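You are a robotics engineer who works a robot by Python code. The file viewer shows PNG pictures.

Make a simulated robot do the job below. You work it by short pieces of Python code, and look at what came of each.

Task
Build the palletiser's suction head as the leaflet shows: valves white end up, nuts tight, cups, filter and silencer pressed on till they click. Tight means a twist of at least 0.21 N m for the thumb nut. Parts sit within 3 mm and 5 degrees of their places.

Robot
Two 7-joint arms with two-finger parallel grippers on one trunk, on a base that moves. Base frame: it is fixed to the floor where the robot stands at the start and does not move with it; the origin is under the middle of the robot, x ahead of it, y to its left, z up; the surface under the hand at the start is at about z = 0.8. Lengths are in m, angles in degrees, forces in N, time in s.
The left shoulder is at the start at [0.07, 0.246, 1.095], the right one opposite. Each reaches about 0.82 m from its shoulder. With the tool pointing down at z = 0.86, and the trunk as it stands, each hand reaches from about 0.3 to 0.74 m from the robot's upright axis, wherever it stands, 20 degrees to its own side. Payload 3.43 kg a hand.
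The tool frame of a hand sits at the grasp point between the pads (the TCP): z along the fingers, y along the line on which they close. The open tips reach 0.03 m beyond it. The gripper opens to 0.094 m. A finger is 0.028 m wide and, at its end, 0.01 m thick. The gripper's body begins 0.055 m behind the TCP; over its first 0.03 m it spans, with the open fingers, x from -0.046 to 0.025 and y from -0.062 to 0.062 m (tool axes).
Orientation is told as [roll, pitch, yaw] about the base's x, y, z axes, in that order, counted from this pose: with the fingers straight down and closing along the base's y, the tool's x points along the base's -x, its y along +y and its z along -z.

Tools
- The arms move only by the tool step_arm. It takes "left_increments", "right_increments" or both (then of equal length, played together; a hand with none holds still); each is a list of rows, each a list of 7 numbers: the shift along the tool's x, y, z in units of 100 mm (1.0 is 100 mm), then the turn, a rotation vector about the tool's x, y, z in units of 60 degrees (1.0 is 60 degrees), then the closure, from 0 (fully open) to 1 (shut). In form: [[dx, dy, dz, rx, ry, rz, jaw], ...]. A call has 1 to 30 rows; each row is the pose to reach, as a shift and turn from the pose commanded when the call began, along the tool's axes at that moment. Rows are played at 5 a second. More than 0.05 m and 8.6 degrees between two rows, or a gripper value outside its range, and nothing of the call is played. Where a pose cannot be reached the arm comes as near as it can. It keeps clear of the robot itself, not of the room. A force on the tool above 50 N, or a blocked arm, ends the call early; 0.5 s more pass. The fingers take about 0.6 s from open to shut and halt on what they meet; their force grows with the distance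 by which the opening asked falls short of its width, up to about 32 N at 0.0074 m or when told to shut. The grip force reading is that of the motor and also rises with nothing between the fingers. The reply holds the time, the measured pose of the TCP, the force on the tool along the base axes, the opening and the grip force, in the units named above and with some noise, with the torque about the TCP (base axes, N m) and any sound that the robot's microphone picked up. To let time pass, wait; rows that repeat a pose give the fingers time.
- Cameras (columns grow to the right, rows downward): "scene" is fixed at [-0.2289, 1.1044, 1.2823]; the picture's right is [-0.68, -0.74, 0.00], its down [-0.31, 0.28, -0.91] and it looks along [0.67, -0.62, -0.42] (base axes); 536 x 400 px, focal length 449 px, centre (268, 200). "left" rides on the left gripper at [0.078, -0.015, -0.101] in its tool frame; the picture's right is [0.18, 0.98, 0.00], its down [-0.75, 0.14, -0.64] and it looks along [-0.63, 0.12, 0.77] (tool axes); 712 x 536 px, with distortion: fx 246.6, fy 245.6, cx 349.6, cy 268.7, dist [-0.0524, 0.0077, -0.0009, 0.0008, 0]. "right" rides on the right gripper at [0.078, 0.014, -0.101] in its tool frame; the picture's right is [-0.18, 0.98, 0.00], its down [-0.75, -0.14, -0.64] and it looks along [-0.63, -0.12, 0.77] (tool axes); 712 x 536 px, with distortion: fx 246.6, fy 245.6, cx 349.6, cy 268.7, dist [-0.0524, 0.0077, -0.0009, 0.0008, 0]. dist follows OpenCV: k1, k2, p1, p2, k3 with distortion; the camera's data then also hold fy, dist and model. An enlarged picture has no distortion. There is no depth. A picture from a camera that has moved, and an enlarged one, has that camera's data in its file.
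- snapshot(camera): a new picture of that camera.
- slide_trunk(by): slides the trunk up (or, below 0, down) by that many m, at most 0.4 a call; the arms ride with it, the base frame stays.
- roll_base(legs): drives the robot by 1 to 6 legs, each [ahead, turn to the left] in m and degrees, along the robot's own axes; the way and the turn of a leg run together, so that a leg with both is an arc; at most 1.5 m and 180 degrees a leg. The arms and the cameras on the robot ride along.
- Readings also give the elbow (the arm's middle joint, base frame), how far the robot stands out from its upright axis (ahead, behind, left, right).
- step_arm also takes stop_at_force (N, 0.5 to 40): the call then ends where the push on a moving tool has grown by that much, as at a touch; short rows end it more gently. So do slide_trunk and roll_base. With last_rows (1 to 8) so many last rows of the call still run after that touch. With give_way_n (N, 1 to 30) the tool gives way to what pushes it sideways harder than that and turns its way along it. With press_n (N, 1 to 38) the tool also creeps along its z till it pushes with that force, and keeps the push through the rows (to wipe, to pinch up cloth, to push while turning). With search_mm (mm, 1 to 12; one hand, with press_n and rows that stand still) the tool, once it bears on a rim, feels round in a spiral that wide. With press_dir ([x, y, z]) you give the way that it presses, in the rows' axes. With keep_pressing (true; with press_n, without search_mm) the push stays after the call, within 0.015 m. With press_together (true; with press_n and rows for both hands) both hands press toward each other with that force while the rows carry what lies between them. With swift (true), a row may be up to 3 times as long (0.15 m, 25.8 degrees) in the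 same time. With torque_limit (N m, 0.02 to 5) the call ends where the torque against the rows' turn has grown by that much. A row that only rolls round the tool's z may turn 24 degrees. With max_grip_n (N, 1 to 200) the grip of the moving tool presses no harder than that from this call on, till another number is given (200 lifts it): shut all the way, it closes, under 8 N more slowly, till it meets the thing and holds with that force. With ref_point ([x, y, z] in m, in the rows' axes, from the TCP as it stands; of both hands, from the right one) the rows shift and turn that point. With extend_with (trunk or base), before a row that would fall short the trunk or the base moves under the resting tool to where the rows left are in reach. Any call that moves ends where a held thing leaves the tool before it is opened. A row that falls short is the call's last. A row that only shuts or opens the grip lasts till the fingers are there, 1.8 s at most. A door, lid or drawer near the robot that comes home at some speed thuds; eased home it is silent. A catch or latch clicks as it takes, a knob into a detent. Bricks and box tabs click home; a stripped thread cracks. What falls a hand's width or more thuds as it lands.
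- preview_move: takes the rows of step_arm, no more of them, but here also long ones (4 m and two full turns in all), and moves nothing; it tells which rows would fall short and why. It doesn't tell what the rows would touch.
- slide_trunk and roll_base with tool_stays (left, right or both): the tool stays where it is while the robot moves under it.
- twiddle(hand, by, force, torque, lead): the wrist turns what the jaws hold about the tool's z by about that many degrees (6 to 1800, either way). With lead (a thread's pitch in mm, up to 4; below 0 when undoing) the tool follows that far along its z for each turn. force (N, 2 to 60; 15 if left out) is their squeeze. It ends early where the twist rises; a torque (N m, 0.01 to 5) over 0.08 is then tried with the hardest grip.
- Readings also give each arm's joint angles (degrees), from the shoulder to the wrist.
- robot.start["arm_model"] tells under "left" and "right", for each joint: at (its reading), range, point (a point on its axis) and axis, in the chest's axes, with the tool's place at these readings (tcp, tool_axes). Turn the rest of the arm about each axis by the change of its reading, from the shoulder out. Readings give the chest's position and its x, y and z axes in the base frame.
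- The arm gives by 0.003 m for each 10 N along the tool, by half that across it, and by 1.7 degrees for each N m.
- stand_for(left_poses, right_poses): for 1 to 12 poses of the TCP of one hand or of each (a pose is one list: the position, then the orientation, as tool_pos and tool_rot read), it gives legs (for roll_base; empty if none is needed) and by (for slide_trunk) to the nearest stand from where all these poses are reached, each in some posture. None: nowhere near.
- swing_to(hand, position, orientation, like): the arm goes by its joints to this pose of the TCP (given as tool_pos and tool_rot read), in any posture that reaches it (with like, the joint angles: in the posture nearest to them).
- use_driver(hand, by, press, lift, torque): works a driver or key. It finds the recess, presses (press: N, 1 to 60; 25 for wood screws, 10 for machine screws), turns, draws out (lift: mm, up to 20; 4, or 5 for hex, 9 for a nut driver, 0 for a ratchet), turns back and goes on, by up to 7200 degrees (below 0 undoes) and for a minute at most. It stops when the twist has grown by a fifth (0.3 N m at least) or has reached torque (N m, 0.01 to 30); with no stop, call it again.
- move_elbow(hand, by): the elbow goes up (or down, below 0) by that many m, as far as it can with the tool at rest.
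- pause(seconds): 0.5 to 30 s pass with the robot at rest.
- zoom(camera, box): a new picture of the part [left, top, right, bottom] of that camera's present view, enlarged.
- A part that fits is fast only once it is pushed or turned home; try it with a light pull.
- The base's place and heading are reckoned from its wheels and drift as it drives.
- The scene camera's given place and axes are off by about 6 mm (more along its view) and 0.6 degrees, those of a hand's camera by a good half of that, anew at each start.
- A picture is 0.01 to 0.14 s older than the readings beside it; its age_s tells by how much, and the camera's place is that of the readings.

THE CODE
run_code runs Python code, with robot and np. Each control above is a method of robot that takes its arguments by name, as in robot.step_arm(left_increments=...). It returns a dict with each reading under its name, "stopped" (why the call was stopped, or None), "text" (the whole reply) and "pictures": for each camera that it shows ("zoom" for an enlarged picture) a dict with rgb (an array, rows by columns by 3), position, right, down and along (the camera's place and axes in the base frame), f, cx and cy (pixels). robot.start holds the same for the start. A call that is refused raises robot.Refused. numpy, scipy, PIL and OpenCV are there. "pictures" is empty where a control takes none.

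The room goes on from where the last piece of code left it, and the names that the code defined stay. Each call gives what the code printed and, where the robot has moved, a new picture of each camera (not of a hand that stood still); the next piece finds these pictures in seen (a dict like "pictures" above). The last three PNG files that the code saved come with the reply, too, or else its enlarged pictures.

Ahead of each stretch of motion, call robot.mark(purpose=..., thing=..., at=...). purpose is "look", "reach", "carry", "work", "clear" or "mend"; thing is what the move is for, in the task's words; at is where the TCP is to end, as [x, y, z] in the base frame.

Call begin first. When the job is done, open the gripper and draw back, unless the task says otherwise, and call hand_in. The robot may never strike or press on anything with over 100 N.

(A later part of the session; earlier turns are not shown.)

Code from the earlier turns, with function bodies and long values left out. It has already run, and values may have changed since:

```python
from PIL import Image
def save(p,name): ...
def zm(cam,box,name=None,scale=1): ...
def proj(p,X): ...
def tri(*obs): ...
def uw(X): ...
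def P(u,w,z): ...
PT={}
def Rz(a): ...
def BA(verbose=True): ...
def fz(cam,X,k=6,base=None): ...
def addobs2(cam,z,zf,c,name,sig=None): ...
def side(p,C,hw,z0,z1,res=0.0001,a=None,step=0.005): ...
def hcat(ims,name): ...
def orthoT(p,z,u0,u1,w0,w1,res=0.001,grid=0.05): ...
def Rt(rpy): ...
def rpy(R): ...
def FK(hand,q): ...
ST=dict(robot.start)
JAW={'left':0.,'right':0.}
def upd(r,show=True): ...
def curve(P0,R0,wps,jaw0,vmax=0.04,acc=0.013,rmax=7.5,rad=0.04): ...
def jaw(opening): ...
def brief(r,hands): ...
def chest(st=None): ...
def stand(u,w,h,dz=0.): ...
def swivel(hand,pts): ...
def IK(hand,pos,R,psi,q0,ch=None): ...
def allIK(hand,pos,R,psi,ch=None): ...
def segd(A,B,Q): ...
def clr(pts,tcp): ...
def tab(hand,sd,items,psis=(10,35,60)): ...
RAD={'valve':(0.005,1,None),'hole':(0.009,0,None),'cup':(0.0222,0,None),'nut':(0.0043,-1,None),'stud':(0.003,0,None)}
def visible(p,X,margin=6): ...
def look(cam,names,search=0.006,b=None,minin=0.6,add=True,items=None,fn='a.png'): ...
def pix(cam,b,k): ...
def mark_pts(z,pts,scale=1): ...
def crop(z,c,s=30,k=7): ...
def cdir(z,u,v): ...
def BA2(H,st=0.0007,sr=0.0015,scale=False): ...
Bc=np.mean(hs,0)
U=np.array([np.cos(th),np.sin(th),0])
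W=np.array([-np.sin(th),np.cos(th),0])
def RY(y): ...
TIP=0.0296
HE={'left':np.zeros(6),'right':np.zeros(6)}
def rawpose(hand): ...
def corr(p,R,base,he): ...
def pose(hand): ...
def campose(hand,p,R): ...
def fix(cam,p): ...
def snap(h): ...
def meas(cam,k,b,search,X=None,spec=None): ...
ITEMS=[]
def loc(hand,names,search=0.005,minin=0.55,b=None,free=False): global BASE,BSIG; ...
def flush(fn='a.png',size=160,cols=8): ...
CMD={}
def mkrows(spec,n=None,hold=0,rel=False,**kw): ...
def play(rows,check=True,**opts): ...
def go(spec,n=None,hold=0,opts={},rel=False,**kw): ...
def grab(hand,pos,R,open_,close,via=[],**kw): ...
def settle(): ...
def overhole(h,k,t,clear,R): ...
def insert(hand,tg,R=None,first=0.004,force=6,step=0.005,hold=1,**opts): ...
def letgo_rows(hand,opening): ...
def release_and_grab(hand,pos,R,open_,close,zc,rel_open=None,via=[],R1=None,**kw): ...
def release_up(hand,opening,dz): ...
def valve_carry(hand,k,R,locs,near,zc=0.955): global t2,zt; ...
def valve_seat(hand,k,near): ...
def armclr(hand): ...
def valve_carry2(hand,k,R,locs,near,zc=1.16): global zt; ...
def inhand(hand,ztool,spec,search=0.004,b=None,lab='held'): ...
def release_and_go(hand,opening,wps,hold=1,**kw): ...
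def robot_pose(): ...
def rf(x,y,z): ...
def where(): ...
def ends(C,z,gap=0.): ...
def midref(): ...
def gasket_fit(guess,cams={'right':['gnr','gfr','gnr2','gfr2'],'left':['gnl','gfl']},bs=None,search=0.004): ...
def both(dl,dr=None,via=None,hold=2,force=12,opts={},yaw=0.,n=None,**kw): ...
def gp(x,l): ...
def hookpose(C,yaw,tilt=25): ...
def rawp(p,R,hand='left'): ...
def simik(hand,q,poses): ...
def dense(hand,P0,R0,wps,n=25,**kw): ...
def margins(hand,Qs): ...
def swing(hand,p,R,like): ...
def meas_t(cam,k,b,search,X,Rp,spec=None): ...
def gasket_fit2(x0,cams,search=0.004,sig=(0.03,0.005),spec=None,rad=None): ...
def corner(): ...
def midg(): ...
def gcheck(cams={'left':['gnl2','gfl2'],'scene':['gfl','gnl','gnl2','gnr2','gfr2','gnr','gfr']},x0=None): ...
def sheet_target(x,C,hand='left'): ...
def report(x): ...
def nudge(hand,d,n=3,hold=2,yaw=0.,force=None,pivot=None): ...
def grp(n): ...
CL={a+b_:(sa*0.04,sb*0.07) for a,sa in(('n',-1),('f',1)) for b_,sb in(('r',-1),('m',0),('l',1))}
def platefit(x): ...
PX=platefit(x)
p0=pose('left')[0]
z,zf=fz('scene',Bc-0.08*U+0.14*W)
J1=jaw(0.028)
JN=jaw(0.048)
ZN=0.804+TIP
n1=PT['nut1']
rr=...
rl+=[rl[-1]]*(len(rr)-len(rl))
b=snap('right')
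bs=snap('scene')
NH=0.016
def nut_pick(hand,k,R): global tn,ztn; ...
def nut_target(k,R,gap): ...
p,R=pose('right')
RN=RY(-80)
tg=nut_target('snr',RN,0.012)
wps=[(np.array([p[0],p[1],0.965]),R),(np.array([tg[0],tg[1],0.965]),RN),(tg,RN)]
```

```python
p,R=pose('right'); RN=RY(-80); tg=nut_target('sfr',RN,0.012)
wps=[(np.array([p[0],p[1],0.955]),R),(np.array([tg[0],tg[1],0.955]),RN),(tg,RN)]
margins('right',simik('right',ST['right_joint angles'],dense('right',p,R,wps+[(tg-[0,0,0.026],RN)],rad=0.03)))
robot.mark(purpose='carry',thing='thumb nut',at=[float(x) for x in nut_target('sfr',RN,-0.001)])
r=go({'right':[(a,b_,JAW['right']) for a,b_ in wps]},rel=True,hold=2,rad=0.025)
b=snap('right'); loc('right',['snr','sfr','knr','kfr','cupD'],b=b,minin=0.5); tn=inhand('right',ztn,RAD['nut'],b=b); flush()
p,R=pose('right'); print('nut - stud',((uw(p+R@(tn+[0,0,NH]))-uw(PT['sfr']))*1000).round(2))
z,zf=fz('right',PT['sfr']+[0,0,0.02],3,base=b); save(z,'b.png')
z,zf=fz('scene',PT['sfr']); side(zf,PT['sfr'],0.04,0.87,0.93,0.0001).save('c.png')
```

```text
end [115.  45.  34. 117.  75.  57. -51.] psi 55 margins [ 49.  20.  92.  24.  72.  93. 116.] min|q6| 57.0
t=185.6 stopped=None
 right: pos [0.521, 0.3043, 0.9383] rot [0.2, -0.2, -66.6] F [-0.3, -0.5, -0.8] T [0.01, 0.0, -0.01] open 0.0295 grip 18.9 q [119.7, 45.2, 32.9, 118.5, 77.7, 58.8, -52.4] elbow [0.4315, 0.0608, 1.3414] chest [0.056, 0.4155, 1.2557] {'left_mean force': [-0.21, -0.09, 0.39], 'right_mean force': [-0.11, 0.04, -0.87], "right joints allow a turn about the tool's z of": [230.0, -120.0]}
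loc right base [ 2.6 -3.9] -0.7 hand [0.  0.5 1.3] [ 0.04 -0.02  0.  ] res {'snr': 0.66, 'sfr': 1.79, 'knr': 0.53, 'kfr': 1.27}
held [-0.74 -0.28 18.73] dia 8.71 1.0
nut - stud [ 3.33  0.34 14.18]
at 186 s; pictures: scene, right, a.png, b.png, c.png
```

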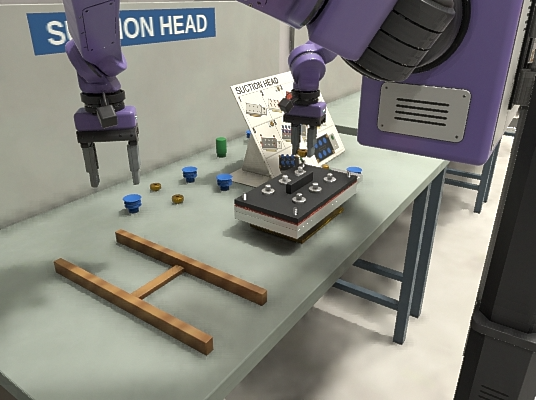

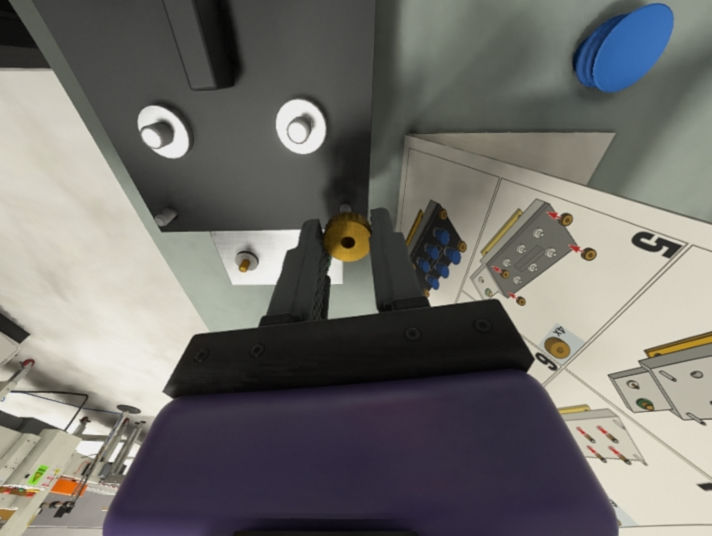

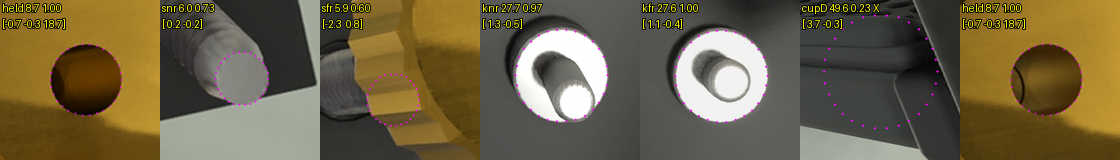

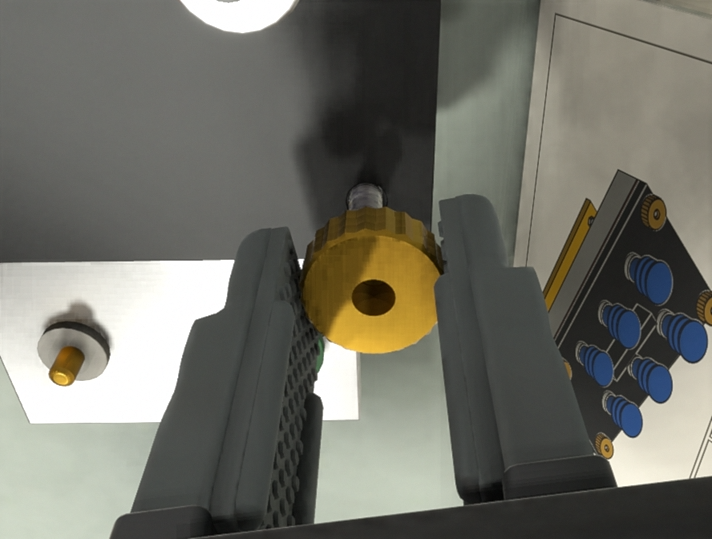

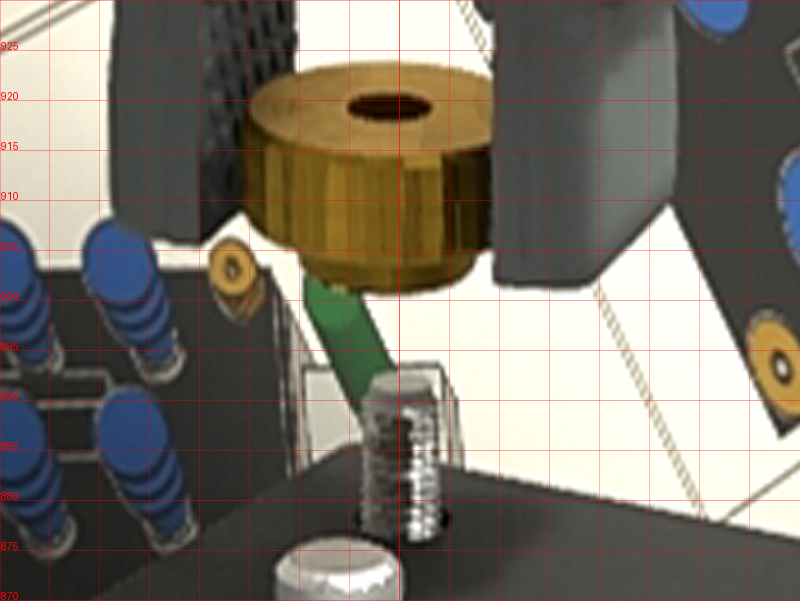

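```python
bs=snap('scene'); sf=fix('scene',bs)
def zfromscene(k,m):
    o=sf['position']; d=m['c']-o; X=PT[k]; t=((X-o)[:2]@d[:2])/(d[:2]@d[:2]); Y=o+d*t; return Y[2],(Y-X)[:2]*1000
for k in('snl','sfl','snr','sfr'):
    m=meas('scene',k,bs,0.005,X=PT[k]+[0,0,0.001]); ITEMS.append((f"{k} {m['r']*2000:.1f} {m['inl']:.2f}",m['dbg'])); print(k,zfromscene(k,m))
for k in('knl','kfl','knm','knr'):
    m=meas('scene',k,bs,0.005); print(k,zfromscene(k,m))
# ledge nipples, from the scene and this view
for nm,X,r_ in(('white collar',P(0.4736,0.112,0.8537),0.0105),('green collar',P(0.5436,0.112,0.8537),0.0158)):
    m=meas('scene','x',bs,0.008,X=X,spec=(r_,0,None)); ITEMS.append((f"{nm} {m['r']*2000:.1f} {m['inl']:.2f}",m['dbg'])); print(nm,uw(m['c']))
flush()
```

```text
snl (np.float64(0.8917969795741925), array([0.0278, 0.0264]))
sfl (np.float64(0.8919191206757258), array([0.0681, 0.083 ]))
snr (np.float64(0.8917610488029344), array([-0.1203, -0.0887]))
sfr (np.float64(0.8918607770927292), array([-0.1365, -0.1254]))
knl (np.float64(0.883788899264234), array([-0.314 , -0.2925]))
kfl (np.float64(0.8836937383111643), array([-0.2246, -0.2437]))
knm (np.float64(0.8838170898800163), array([-0.3161, -0.2729]))
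knr (np.float64(0.8837725137790619), array([-0.2442, -0.1971]))
white collar [0.4657 0.1118 0.8537]
green collar [0.5493 0.1179 0.8537]
at 186 s; pictures: a.png
```

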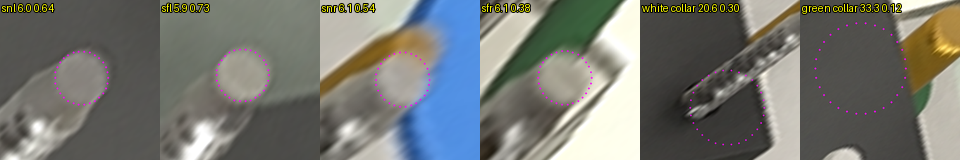

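```python
for k in('snl','sfl','snr','sfr'): PT[k][2]=0.8918
for k in CL: PT['k'+k][2]=0.8836; PT['k'+k][:2]+=[-0.0002,-0.0002]
NH=0.0155; BASE=np.array([0.0027,-0.0047,np.radians(-0.76)]); HE['right'][:]=0
def nut_off(hand,k,feats):
    global tn
    b=snap(hand); loc(hand,feats,b=b,minin=0.6); tn=inhand(hand,ztn,RAD['nut'],b=b)
    p,R=pose(hand); e=p+R@(tn+[0,0,NH])-PT[k]; print('nut - stud (u,w,z)',(np.array([e@U,e@W,e[2]])*1000).round(2)); return e
e=nut_off('right','sfr',['snr','knr','kfr','cupC']); flush()
for k,l in(('knr',0),('kfr',0)):
    m=meas('right','x',snap('right'),0.004,X=PT[k]+[0,0,0.0125],spec=(0.0045,0,None)); print(k,'top',((m['c']-m['X'])*1000).round(1),m['inl'])
assert np.linalg.norm(e[:2])<0.004
r=nudge('right',-e*[0.8,0.8,1]+[0,0,0.003])
e=nut_off('right','sfr',['snr','knr','kfr','cupC']); flush()
z,zf=fz('scene',PT['sfr']); side(zf,PT['sfr'],0.04,0.87,0.93,0.0001).save('c.png')
```

```text
loc right base [ 1.9 -4.4] -0.76 hand [-0.6  0.2  0. ] [0.   0.   0.01] res {'snr': 0.64, 'knr': 0.38, 'kfr': 0.34, 'cupC': 0.19}
held [-0.73 -0.28 18.73] dia 8.71 1.0
nut - stud (u,w,z) [ 1.69 -0.19 12.32]
knr top [ 0.8 -0.3  0. ] 0.5555555555555556
kfr top [ 0.3 -0.2  0. ] 0.8777777777777778
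t=186.7 stopped=None
 right: pos [0.5211, 0.3036, 0.9294] rot [0.2, -0.2, -66.6] F [-0.5, 0.4, -0.7] T [-0.01, 0.01, 0.01] open 0.0295 grip 19.1 q [118.3, 44.8, 32.8, 117.9, 77.0, 57.6, -51.5] elbow [0.4329, 0.0647, 1.3367] chest [0.0561, 0.4155, 1.2557] {'left_mean force': [-0.19, -0.11, -0.22], 'right_mean force': [-0.06, 0.31, -0.56], "right joints allow a turn about the tool's z of": [230.0, -120.0]}
loc right base [ 1.4 -4.2] -0.76 hand [-0.4  0.2 -0.2] [ 0.   -0.    0.01] res {'snr': 0.64, 'knr': 0.34, 'kfr': 0.34, 'cupC': 0.19}
held [-0.74 -0.28 18.73] dia 8.7 1.0
nut - stud (u,w,z) [ 1.41 -0.73  3.19]
at 187 s; pictures: scene, right, a.png, c.png
```

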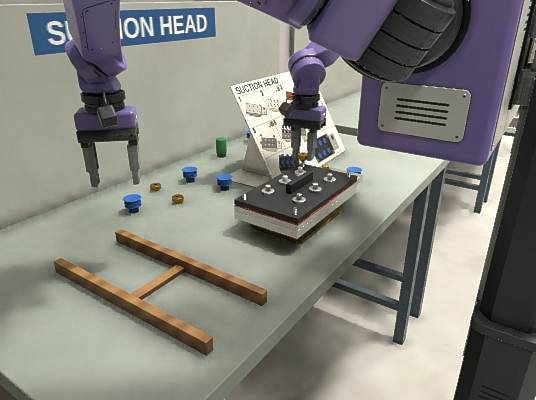

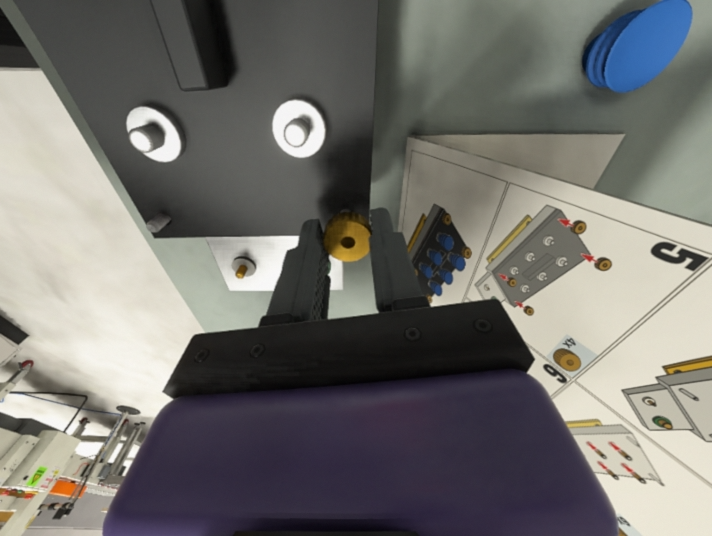

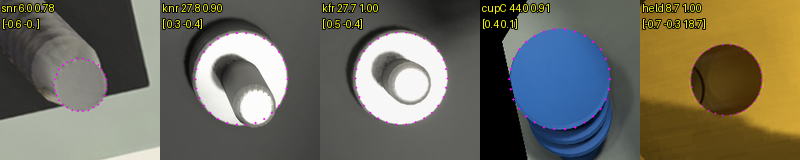

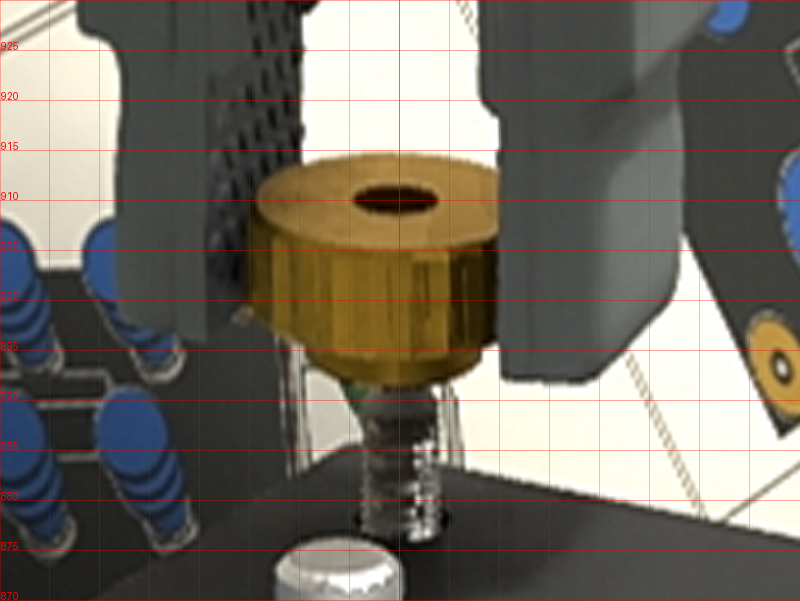

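```python
p,R=pose('right'); tg=p-0.001*U+0.0005*W+[0,0,-0.0032-0.006]
r=insert('right',tg,first=0.002,step=0.002,force=5)
e=nut_off('right','sfr',['snr','knr','kfr','cupC']); flush()
z,zf=fz('scene',PT['sfr']); side(zf,PT['sfr'],0.04,0.87,0.93,0.0001).save('c.png')
z,zf=fz('right',PT['sfr']+[0,0,0.01],5); save(z,'b.png')
```

```text
t=188.3 stopped=None
 right: pos [0.518, 0.3051, 0.9227] rot [0.3, -0.1, -66.6] F [-0.4, 2.6, -0.4] T [0.07, 0.01, -0.03] open 0.0295 grip 19.3 q [117.2, 44.6, 32.7, 117.8, 76.0, 56.6, -50.3] elbow [0.4333, 0.065, 1.3306] chest [0.056, 0.4159, 1.2557] {"right joints allow a turn about the tool's z of": [230.0, -120.0]}
 off [-2.   1.3  2.5]
loc right base [ 1.7 -4.7] -0.76 hand [ 0.2 -0.4 -0.7] [-0.01 -0.01 -0.  ] res {'snr': 0.68, 'knr': 0.3, 'kfr': 0.3, 'cupC': 0.25}
held [-0.74 -0.27 18.73] dia 8.7 1.0
nut - stud (u,w,z) [-0.64  0.26 -4.01]
at 188 s; pictures: scene, right, a.png, c.png, b.png
```

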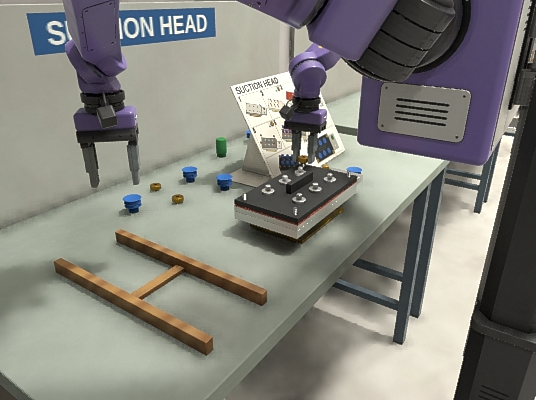

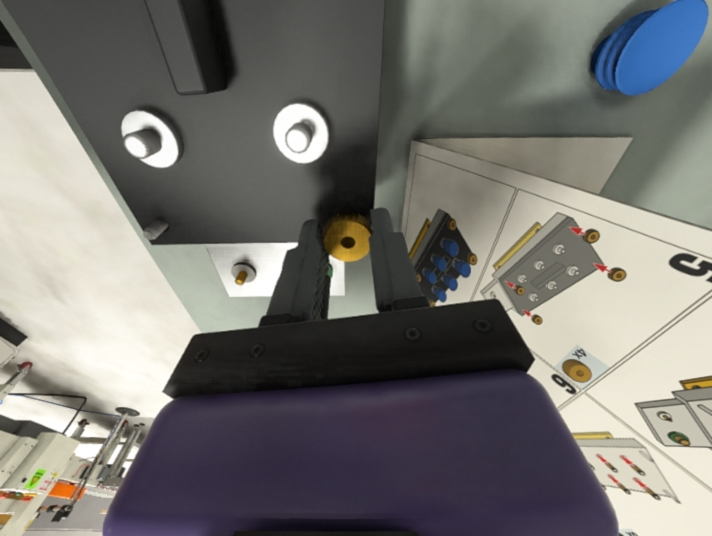

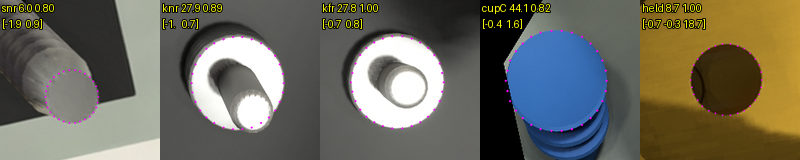

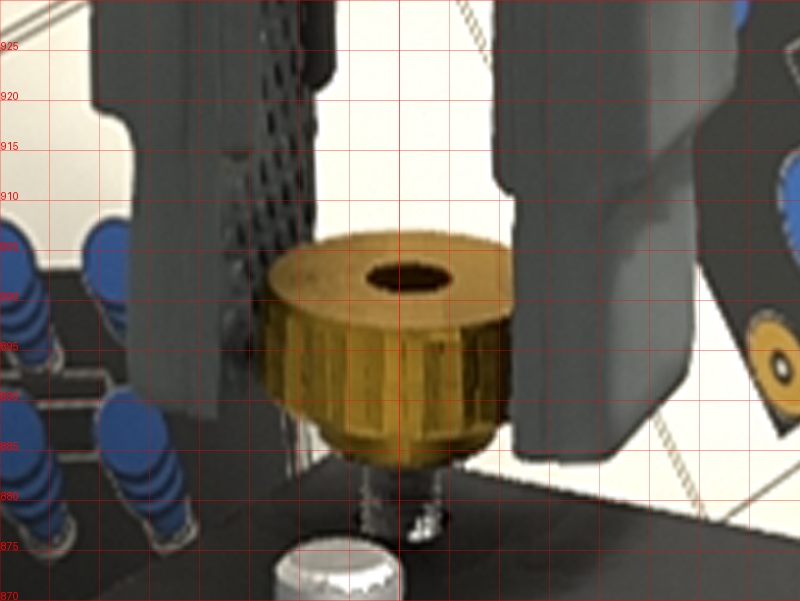

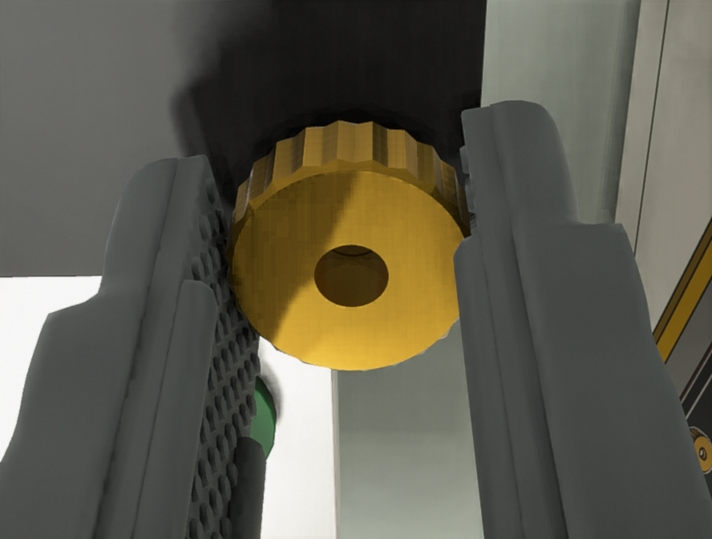

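```python
r=nudge('right',0.0003*U+[0,0,-0.006],n=6,force=4)
e=nut_off('right','sfr',['snr','knr','kfr','cupC']); flush(); print(r['text'][-600:])
```

```text
t=190.0 stopped=stopped in row 6 (right hand): the force on the tool changed by as much as was asked; the commanded pose now lies on the row's line, as far along as the tool got
 right: pos [0.5185, 0.3045, 0.9178] rot [0.3, -0.1, -66.6] F [2.6, 2.2, 1.2] T [0.08, 0.0, -0.01] open 0.0294 grip 19.2 q [116.6, 44.3, 32.7, 117.4, 75.8, 56.3, -50.0] elbow [0.437, 0.0683, 1.3329] chest [0.0562, 0.4159, 1.2556] {"right joints allow a turn about the tool's z of": [230.0, -120.0], 'stopped in row 6 (right hand)': "the force on the tool changed by as much as was asked; the commanded pose now lies on the row's line, as far along as the tool got"}
loc right base [ 1.7 -4.5] -0.74 hand [0.  0.2 1. ] [ 0.02 -0.01  0.01] res {'snr': 0.62, 'knr': 0.37, 'kfr': 0.3, 'cupC': 0.22}
held [-0.19 -0.13 18.73] dia 8.65 1.0
nut - stud (u,w,z) [-0.22  1.04 -7.22]
rce: 19.2
right_joint angles: [116.6, 44.3, 32.7, 117.4, 75.8, 56.3, -50.0]
right_elbow: [0.437, 0.0683, 1.3329]
right joints allow a turn about the tool's z of: [230.0, -120.0]
trunk travel left (down, up): [-0.836, 0.004]
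robot x, y, heading: [0.0544, 0.4175, 15.0]
stands out: [0.6, 0.272, 0.483, 0.516]
chest position: [0.0562, 0.4159, 1.2556]
chest axes: [[0.9649, 0.2625, -0.0005], [-0.2625, 0.9649, -0.0003], [0.0004, 0.0005, 1.0]]
stopped in row 6 (right hand): the force on the tool changed by as much as was asked; the commanded pose now lies on the row's line, as far along as the tool got
at 190 s; pictures: scene, a.png
```

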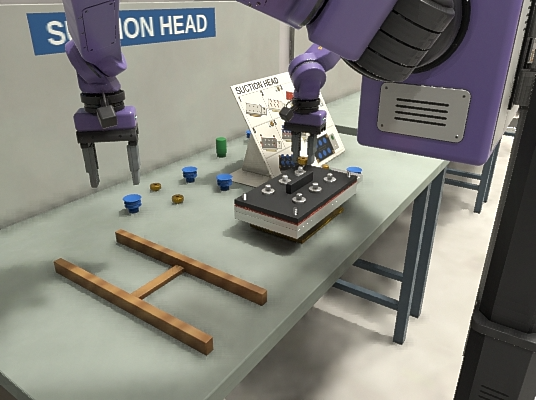

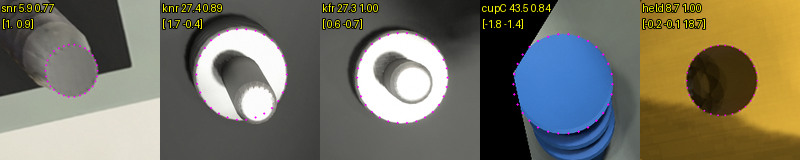

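```python
robot.mark(purpose='work',thing='thumb nut',at=[float(x) for x in pose('right')[0]-[0,0,0.006]])
r=upd(robot.twiddle(hand='right',by=1800,force=15,torque=0.3,lead=1.25),False); print(r['text']); CMD.clear(); JAW['right']=jaw(r['right_opening'])
z,zf=fz('scene',PT['sfr']); side(zf,PT['sfr'],0.04,0.87,0.93,0.0001).save('c.png')
```

```text
clock: 250.1
left_tool_pos: [0.5102, 0.8009, 0.9996]
left_tool_rot: [-0.1, -0.3, -31.4]
left_ft_force: [0.3, 0.2, -0.3]
left_mean force: [-0.12, 0.02, 0.23]
left_ft_torque: [0.01, 0.01, -0.01]
left_opening: 0.0601
left_gripper_force: 0.1
left_joint angles: [121.3, 36.0, 34.9, 93.0, -43.8, -66.3, 7.3]
left_elbow: [0.2307, 0.8798, 1.3611]
right_tool_pos: [0.5183, 0.307, 0.9161]
right_tool_rot: [0.7, -0.5, 83.7]
right_ft_force: [0.7, 0.1, 0.2]
right_mean force: [-0.2, -0.03, 0.12]
right_ft_torque: [-0.02, 0.02, -0.02]
right_opening: 0.0451
right_gripper_force: 0.0
right_joint angles: [100.8, 54.8, 51.5, 116.5, 63.0, 71.0, 153.2]
right_elbow: [0.4257, 0.0283, 1.2722]
trunk travel left (down, up): [-0.836, 0.004]
robot x, y, heading: [0.0544, 0.4175, 15.0]
stands out: [0.599, 0.272, 0.482, 0.547]
chest position: [0.0559, 0.4154, 1.2557]
chest axes: [[0.9649, 0.2625, -0.0002], [-0.2625, 0.9649, 0.0], [0.0002, 0.0, 1.0]]
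fingers rolled: 1110.0
strokes: 7
at 250 s; pictures: scene, right, c.png
```

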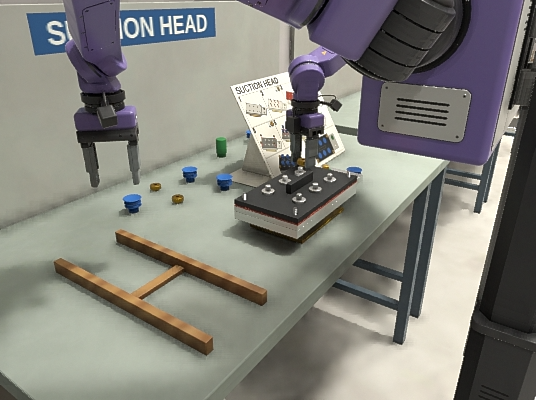

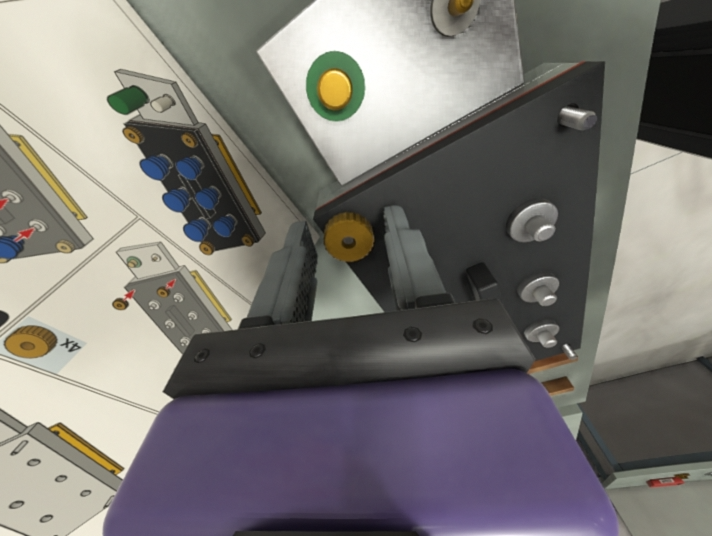

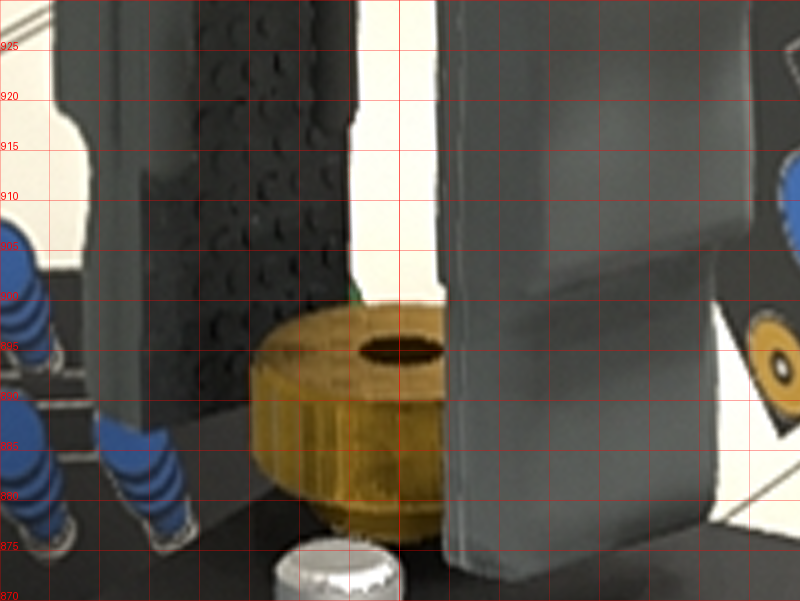

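```python
b=snap('right'); bs=snap('scene'); loc('right',['snr','knr','knm','knl','snl'],b=b)
for nm,X,r_ in(('gtop',P(0.5445,0.1115,0.866),0.0075),('gcol',P(0.5445,0.1115,0.853),0.0158),('wtop',P(0.473,0.1115,0.866),0.0028),('wcol',P(0.473,0.1115,0.853),0.0105)):
    ob=[]
    for cam,bb in(('right',b),('scene',bs)):
        m=meas(cam,'x',bb,0.006,X=X,spec=(r_,0,None))
        if m is None: continue
        ITEMS.append((f"{cam} {nm} {m['r']*2000:.1f} {m['inl']:.2f}",m['dbg'])); f_=fix(cam,bb); ob.append((f_,*proj(f_,m['c']))); print(nm,cam,uw(m['c']))
    if len(ob)==2: Xt,e=tri(*ob); print(nm,uw(Xt),e)
flush()
r=upd(robot.twiddle(hand='right',by=1080,force=15,torque=0.3,lead=1.25),False); print(r['text']); CMD.clear(); JAW['right']=jaw(r['right_opening'])
z,zf=fz('scene',PT['sfr']); side(zf,PT['sfr'],0.04,0.87,0.93,0.0001).save('c.png')
```

```text
loc: nothing found
gtop right [0.5419 0.1149 0.866 ]
gtop scene [0.5415 0.1098 0.866 ]
gtop [0.5407 0.1143 0.8677] [np.float64(1.3), np.float64(1.3)]
gcol right [0.5424 0.1155 0.853 ]
gcol scene [0.5445 0.1169 0.853 ]
gcol [0.5435 0.116  0.8528] [np.float64(1.3), np.float64(1.3)]
wtop scene [0.4719 0.1125 0.866 ]
wcol scene [0.4667 0.1098 0.853 ]
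clock: 312.4
left_tool_pos: [0.5102, 0.801, 0.9996]
left_tool_rot: [-0.1, -0.3, -31.4]
left_ft_force: [-1.0, -0.5, -1.2]
left_mean force: [-0.08, 0.28, 0.04]
left_ft_torque: [0.0, 0.0, 0.0]
left_opening: 0.0601
left_gripper_force: 0.1
left_joint angles: [121.3, 36.0, 34.9, 93.0, -43.8, -66.3, 7.3]
left_elbow: [0.2307, 0.8798, 1.3611]
right_tool_pos: [0.5195, 0.3064, 0.9147]
right_tool_rot: [-0.1, -0.2, 83.5]
right_ft_force: [0.1, 0.8, -0.6]
right_mean force: [0.06, -0.05, 0.0]
right_ft_torque: [0.01, -0.03, 0.01]
right_opening: 0.0454
right_gripper_force: 0.1
right_joint angles: [100.4, 54.6, 51.6, 116.7, 61.7, 71.2, 154.2]
right_elbow: [0.4275, 0.0301, 1.2715]
trunk travel left (down, up): [-0.836, 0.004]
robot x, y, heading: [0.0544, 0.4175, 15.0]
stands out: [0.599, 0.272, 0.482, 0.546]
chest position: [0.0559, 0.4154, 1.2557]
chest axes: [[0.9649, 0.2625, -0.0001], [-0.2625, 0.9649, 0.0], [0.0001, 0.0, 1.0]]
fingers rolled: 900.0
strokes: 6
at 312 s; pictures: scene, a.png, c.png
```

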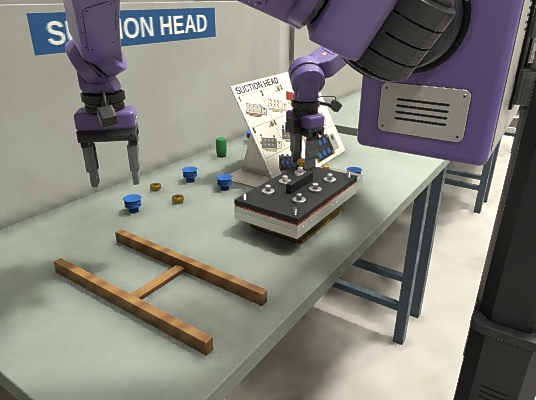

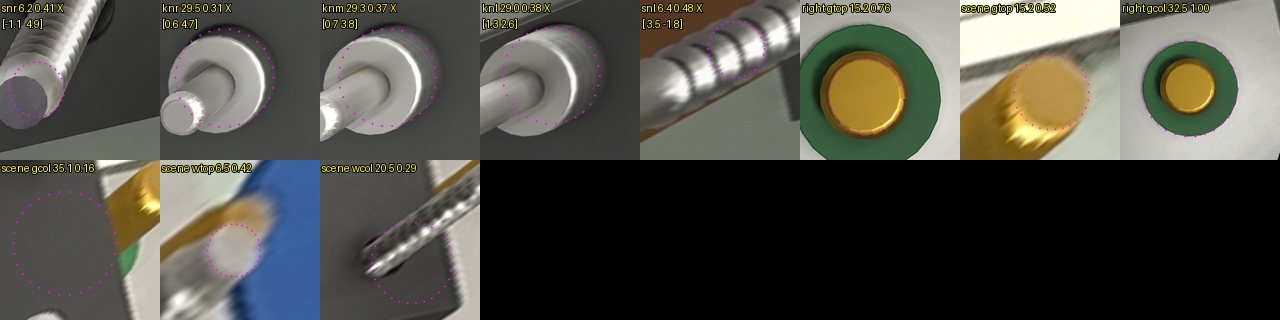

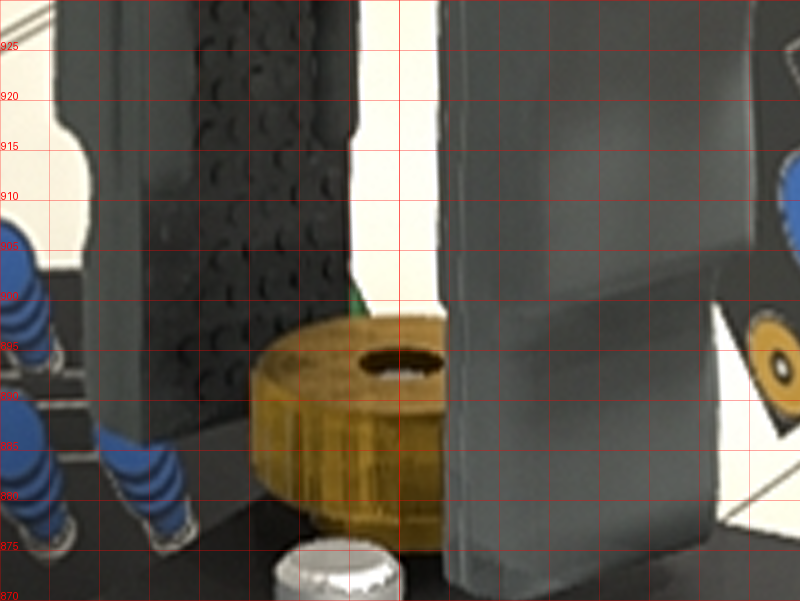

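```python
b0=zm('right',[300,195,400,270]); 
r=upd(robot.twiddle(hand='right',by=360,force=30,torque=0.3,lead=1.25),False); print(r['stopped']); print(r['text'][r['text'].find('right_tool_pos'):]); CMD.clear(); JAW['right']=jaw(r['right_opening'])
z,zf=fz('scene',PT['sfr']); side(zf,PT['sfr'],0.04,0.87,0.93,0.0001).save('c.png')
b1=zm('right',[300,195,400,270]); Image.fromarray(np.hstack([b0['rgb'],b1['rgb']])).save('b.png')
```

```text
the twist at the wrist rose to the torque asked for
right_tool_pos: [0.5198, 0.3065, 0.9143]
right_tool_rot: [-0.1, 0.1, -114.0]
right_ft_force: [0.7, 0.5, -0.6]
right_mean force: [-0.05, 0.02, -0.13]
right_ft_torque: [-0.02, -0.02, -0.03]
right_opening: 0.0454
right_gripper_force: 0.1
right_joint angles: [113.3, 45.8, 35.8, 116.5, 73.6, 58.4, -3.2]
right_elbow: [0.4375, 0.0627, 1.3174]
trunk travel left (down, up): [-0.836, 0.004]
robot x, y, heading: [0.0544, 0.4175, 15.0]
stands out: [0.599, 0.272, 0.482, 0.521]
chest position: [0.0559, 0.4154, 1.2557]
chest axes: [[0.9649, 0.2625, -0.0001], [-0.2625, 0.9649, 0.0], [0.0001, 0.0, 1.0]]
fingers rolled: 9.0
strokes: 2
stopped: the twist at the wrist rose to the torque asked for
at 331 s; pictures: scene, right, c.png, b.png
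```

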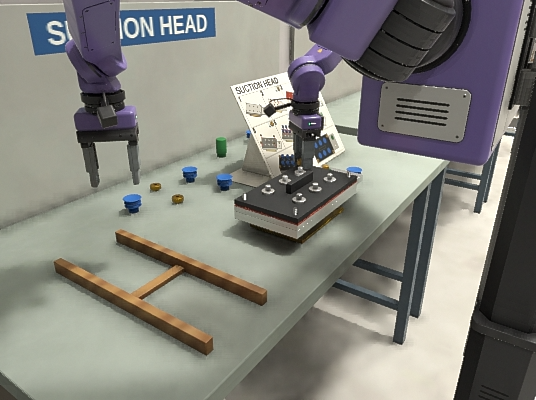

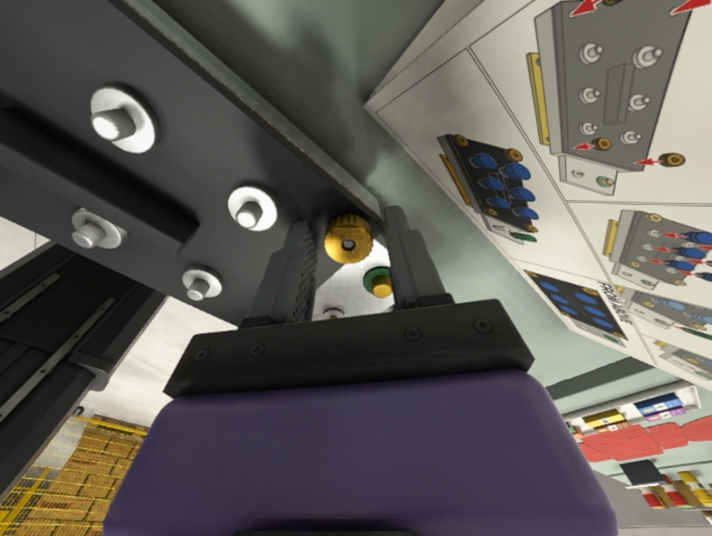

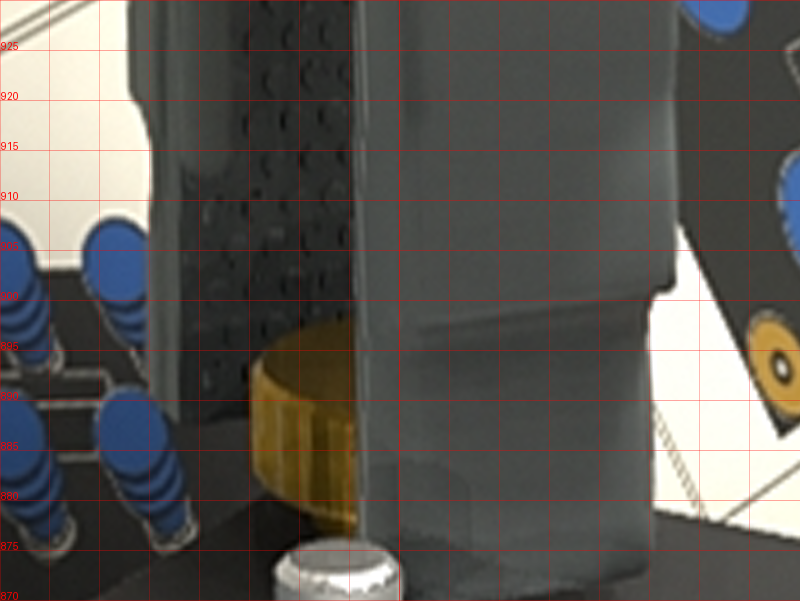

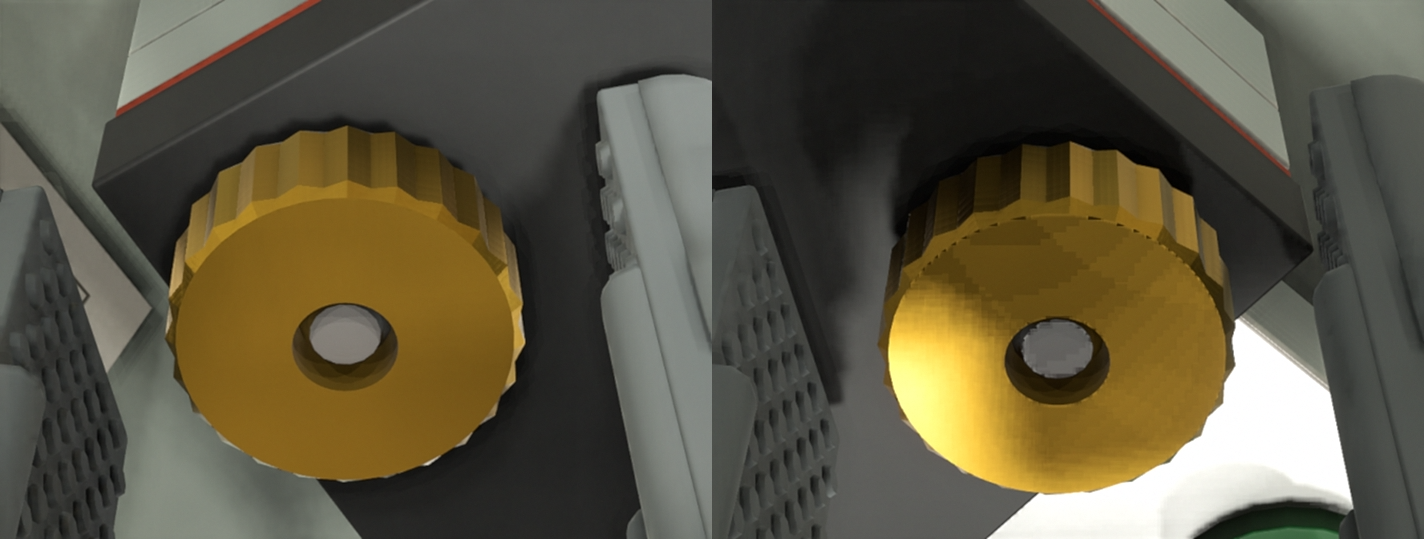

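```python
HE['right'][:]=0; PT['nutR']=PT['sfr']+[0,0,0.0018]
p,R=pose('right'); n2=PT['nut2']; _,hd=where(); fw=Rz(np.radians(hd))@U*0.085
robot.mark(purpose='reach',thing='thumb nut',at=[float(n2[0]),float(n2[1]),ZN])
r=go({'right':[(p+[0,0,0.05],R,JN),(np.array([n2[0],n2[1],0.955])-fw,RY(-65),JN)]},rel=True,rad=0.025)
z,zf=fz('scene',PT['sfr']); side(zf,PT['sfr'],0.04,0.87,0.91,0.0001).save('c.png')
r=upd(robot.roll_base(legs=[[0.085,0]]),False); CMD.clear(); settle(); where()
b=snap('right'); loc('right',['nut2','nut3','cupA','cupB','cupC','sfl','kfl'],b=b,search=0.012,free=True); armclr('right')
nut_pick('right','nut2',RY(-65)); armclr('right'); flush()
```

```text
stand [0.1484 0.3926 1.2557] heading 1.68
t=334.0 stopped=None
 right: pos [0.6105, 0.5523, 0.9539] rot [0.1, 0.1, -51.7] F [-0.4, 0.4, -0.5] T [0.02, -0.02, -0.02] open 0.0481 grip 0.2 q [97.9, 3.0, 55.0, 62.7, 93.8, 75.5, -82.9] elbow [0.4642, 0.2793, 1.2793] chest [0.0558, 0.4155, 1.2557] {"right joints allow a turn about the tool's z of": [260.0, -80.0]}
stand [0.2329 0.3941 1.2555] heading 1.74
loc right base [ 0.9 -4.8] -0.81 hand [-0.  -0.  -0.9] [ 0.02  0.02 -0.  ] res {'nut2': 0.12, 'nut3': 0.18, 'cupA': 0.16, 'cupB': 0.18}
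right psi 56 elbow [0.601 0.174 1.279] leaflet clearance of axis 0.168
t=339.8 stopped=None
 right: pos [0.694, 0.5741, 0.8322] rot [0.0, 0.2, -51.7] F [-0.8, -0.3, 1.7] T [0.01, -0.01, 0.0] open 0.0291 grip 19.0 q [80.5, -3.9, 53.1, 44.6, 92.0, 68.5, -86.2] elbow [0.5297, 0.3359, 1.1919] chest [0.1373, 0.4374, 1.2571] {'left_mean force': [-0.16, 0.11, -0.03], 'right_mean force': [-0.09, -0.23, 0.23], "right joints allow a turn about the tool's z of": [260.0, -80.0]}
 off [ 0.2 -1.  -2.3]
held [ 2.34 -0.08 17.43] dia 8.64 1.0
right psi 60 elbow [0.589 0.208 1.192] leaflet clearance of axis 0.126
at 340 s; pictures: scene, right, left, c.png, a.png
```

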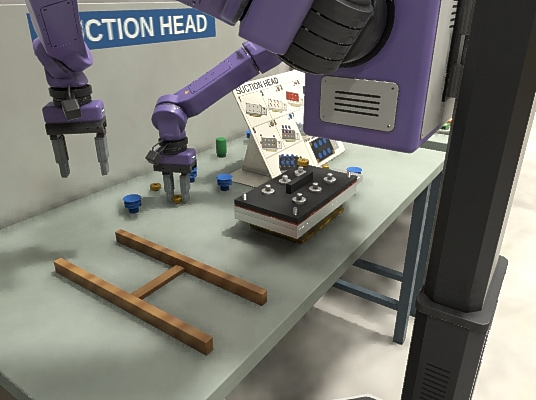

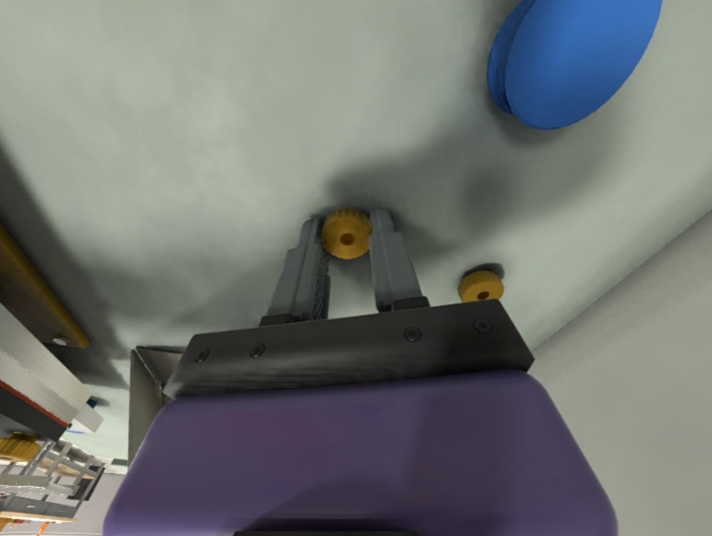

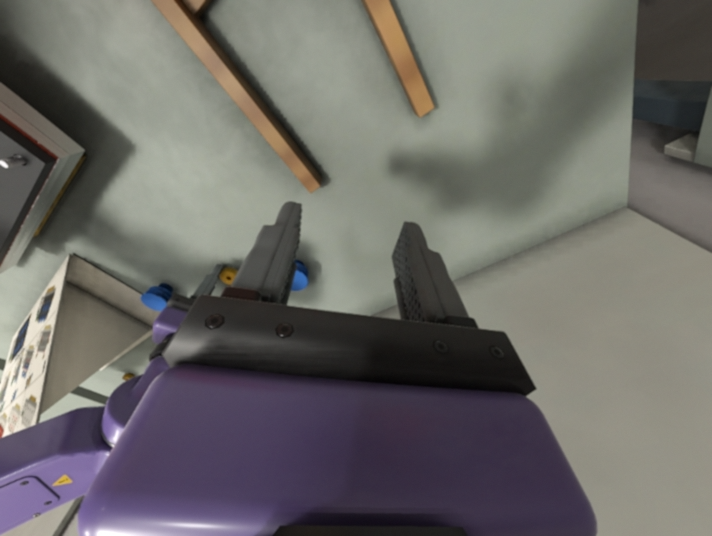

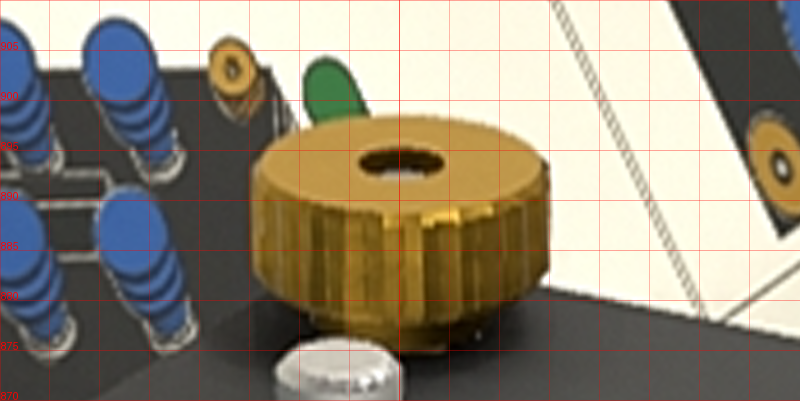

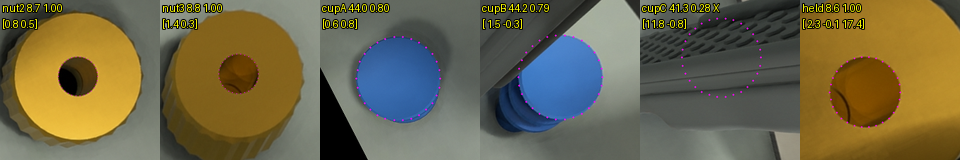

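```python
b=snap('right'); loc('right',['nut3','cupA','nutR'][:2],b=b,minin=0.45)
ztn=pose('right')[0][2]-0.8139; tn=inhand('right',ztn,RAD['nut'],b=b)
def nut_carry(hand,k,RN,feats,zc=0.955,gap=0.008,via=[],rad=0.025,**kw):
    p,R=pose(hand); tg=nut_target(k,RN,gap)
    wps=[(np.array([p[0],p[1],zc]),R)]+via+[(np.array([tg[0],tg[1],zc]),RN),(tg,RN)]
    margins(hand,simik(hand,ST[hand+'_joint angles'],dense(hand,p,R,wps+[(tg-[0,0,0.022],RN)],rad=rad)))
    robot.mark(purpose='carry',thing='thumb nut',at=[float(x) for x in nut_target(k,RN,-0.007)])
    r=go({hand:[(a,b_,JAW[hand]) for a,b_ in wps]},rel=True,hold=2,rad=rad,**kw)
    return nut_off(hand,k,feats)
e=nut_carry('right','sfl',RY(-40),['snl','knl','kfl','knm','kfm','cupC','cupB']); flush()
z,zf=fz('scene',PT['sfl']); side(zf,PT['sfl'],0.04,0.87,0.93,0.0001).save('c.png')
```

```text
loc right base [ 1.1 -4.8] -0.78 hand [0.2 0.  0.4] [-0.01 -0.02  0.02] res {'nut3': 0.17, 'cupA': 0.09}
held [ 1.51 -0.24 18.74] dia 8.74 1.0
  end [104.   5.  53. 110.  76.  60. -55.] psi 58 margins [61. 19. 91. 32. 71. 89. 85.] min|q6| 60.0
t=342.9 stopped=None
 right: pos [0.464, 0.5444, 0.9354] rot [-0.2, -0.1, -26.2] F [0.9, 0.2, -1.2] T [0.0, 0.0, -0.01] open 0.0291 grip 18.9 q [107.3, 5.6, 54.3, 111.5, 79.2, 62.2, -57.0] elbow [0.5457, 0.2888, 1.3238] chest [0.1382, 0.4369, 1.2562] {'left_mean force': [-0.26, 0.52, 0.12], 'right_mean force': [-0.01, -0.09, -0.82], "right joints allow a turn about the tool's z of": [320.0, -110.0]}
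loc right base [ 0.2 -5.2] -0.78 hand [-0.6 -0.2 -0.8] [ 0.02  0.01 -0.01] res {'snl': 0.5, 'knl': 0.38, 'kfl': 0.27, 'knm': 0.19, 'kfm': 0.1}
held [ 1.52 -0.24 18.73] dia 8.76 0.93
nut - stud (u,w,z) [-0.77 -0.72  8.58]
at 343 s; pictures: scene, right, a.png, c.png
```

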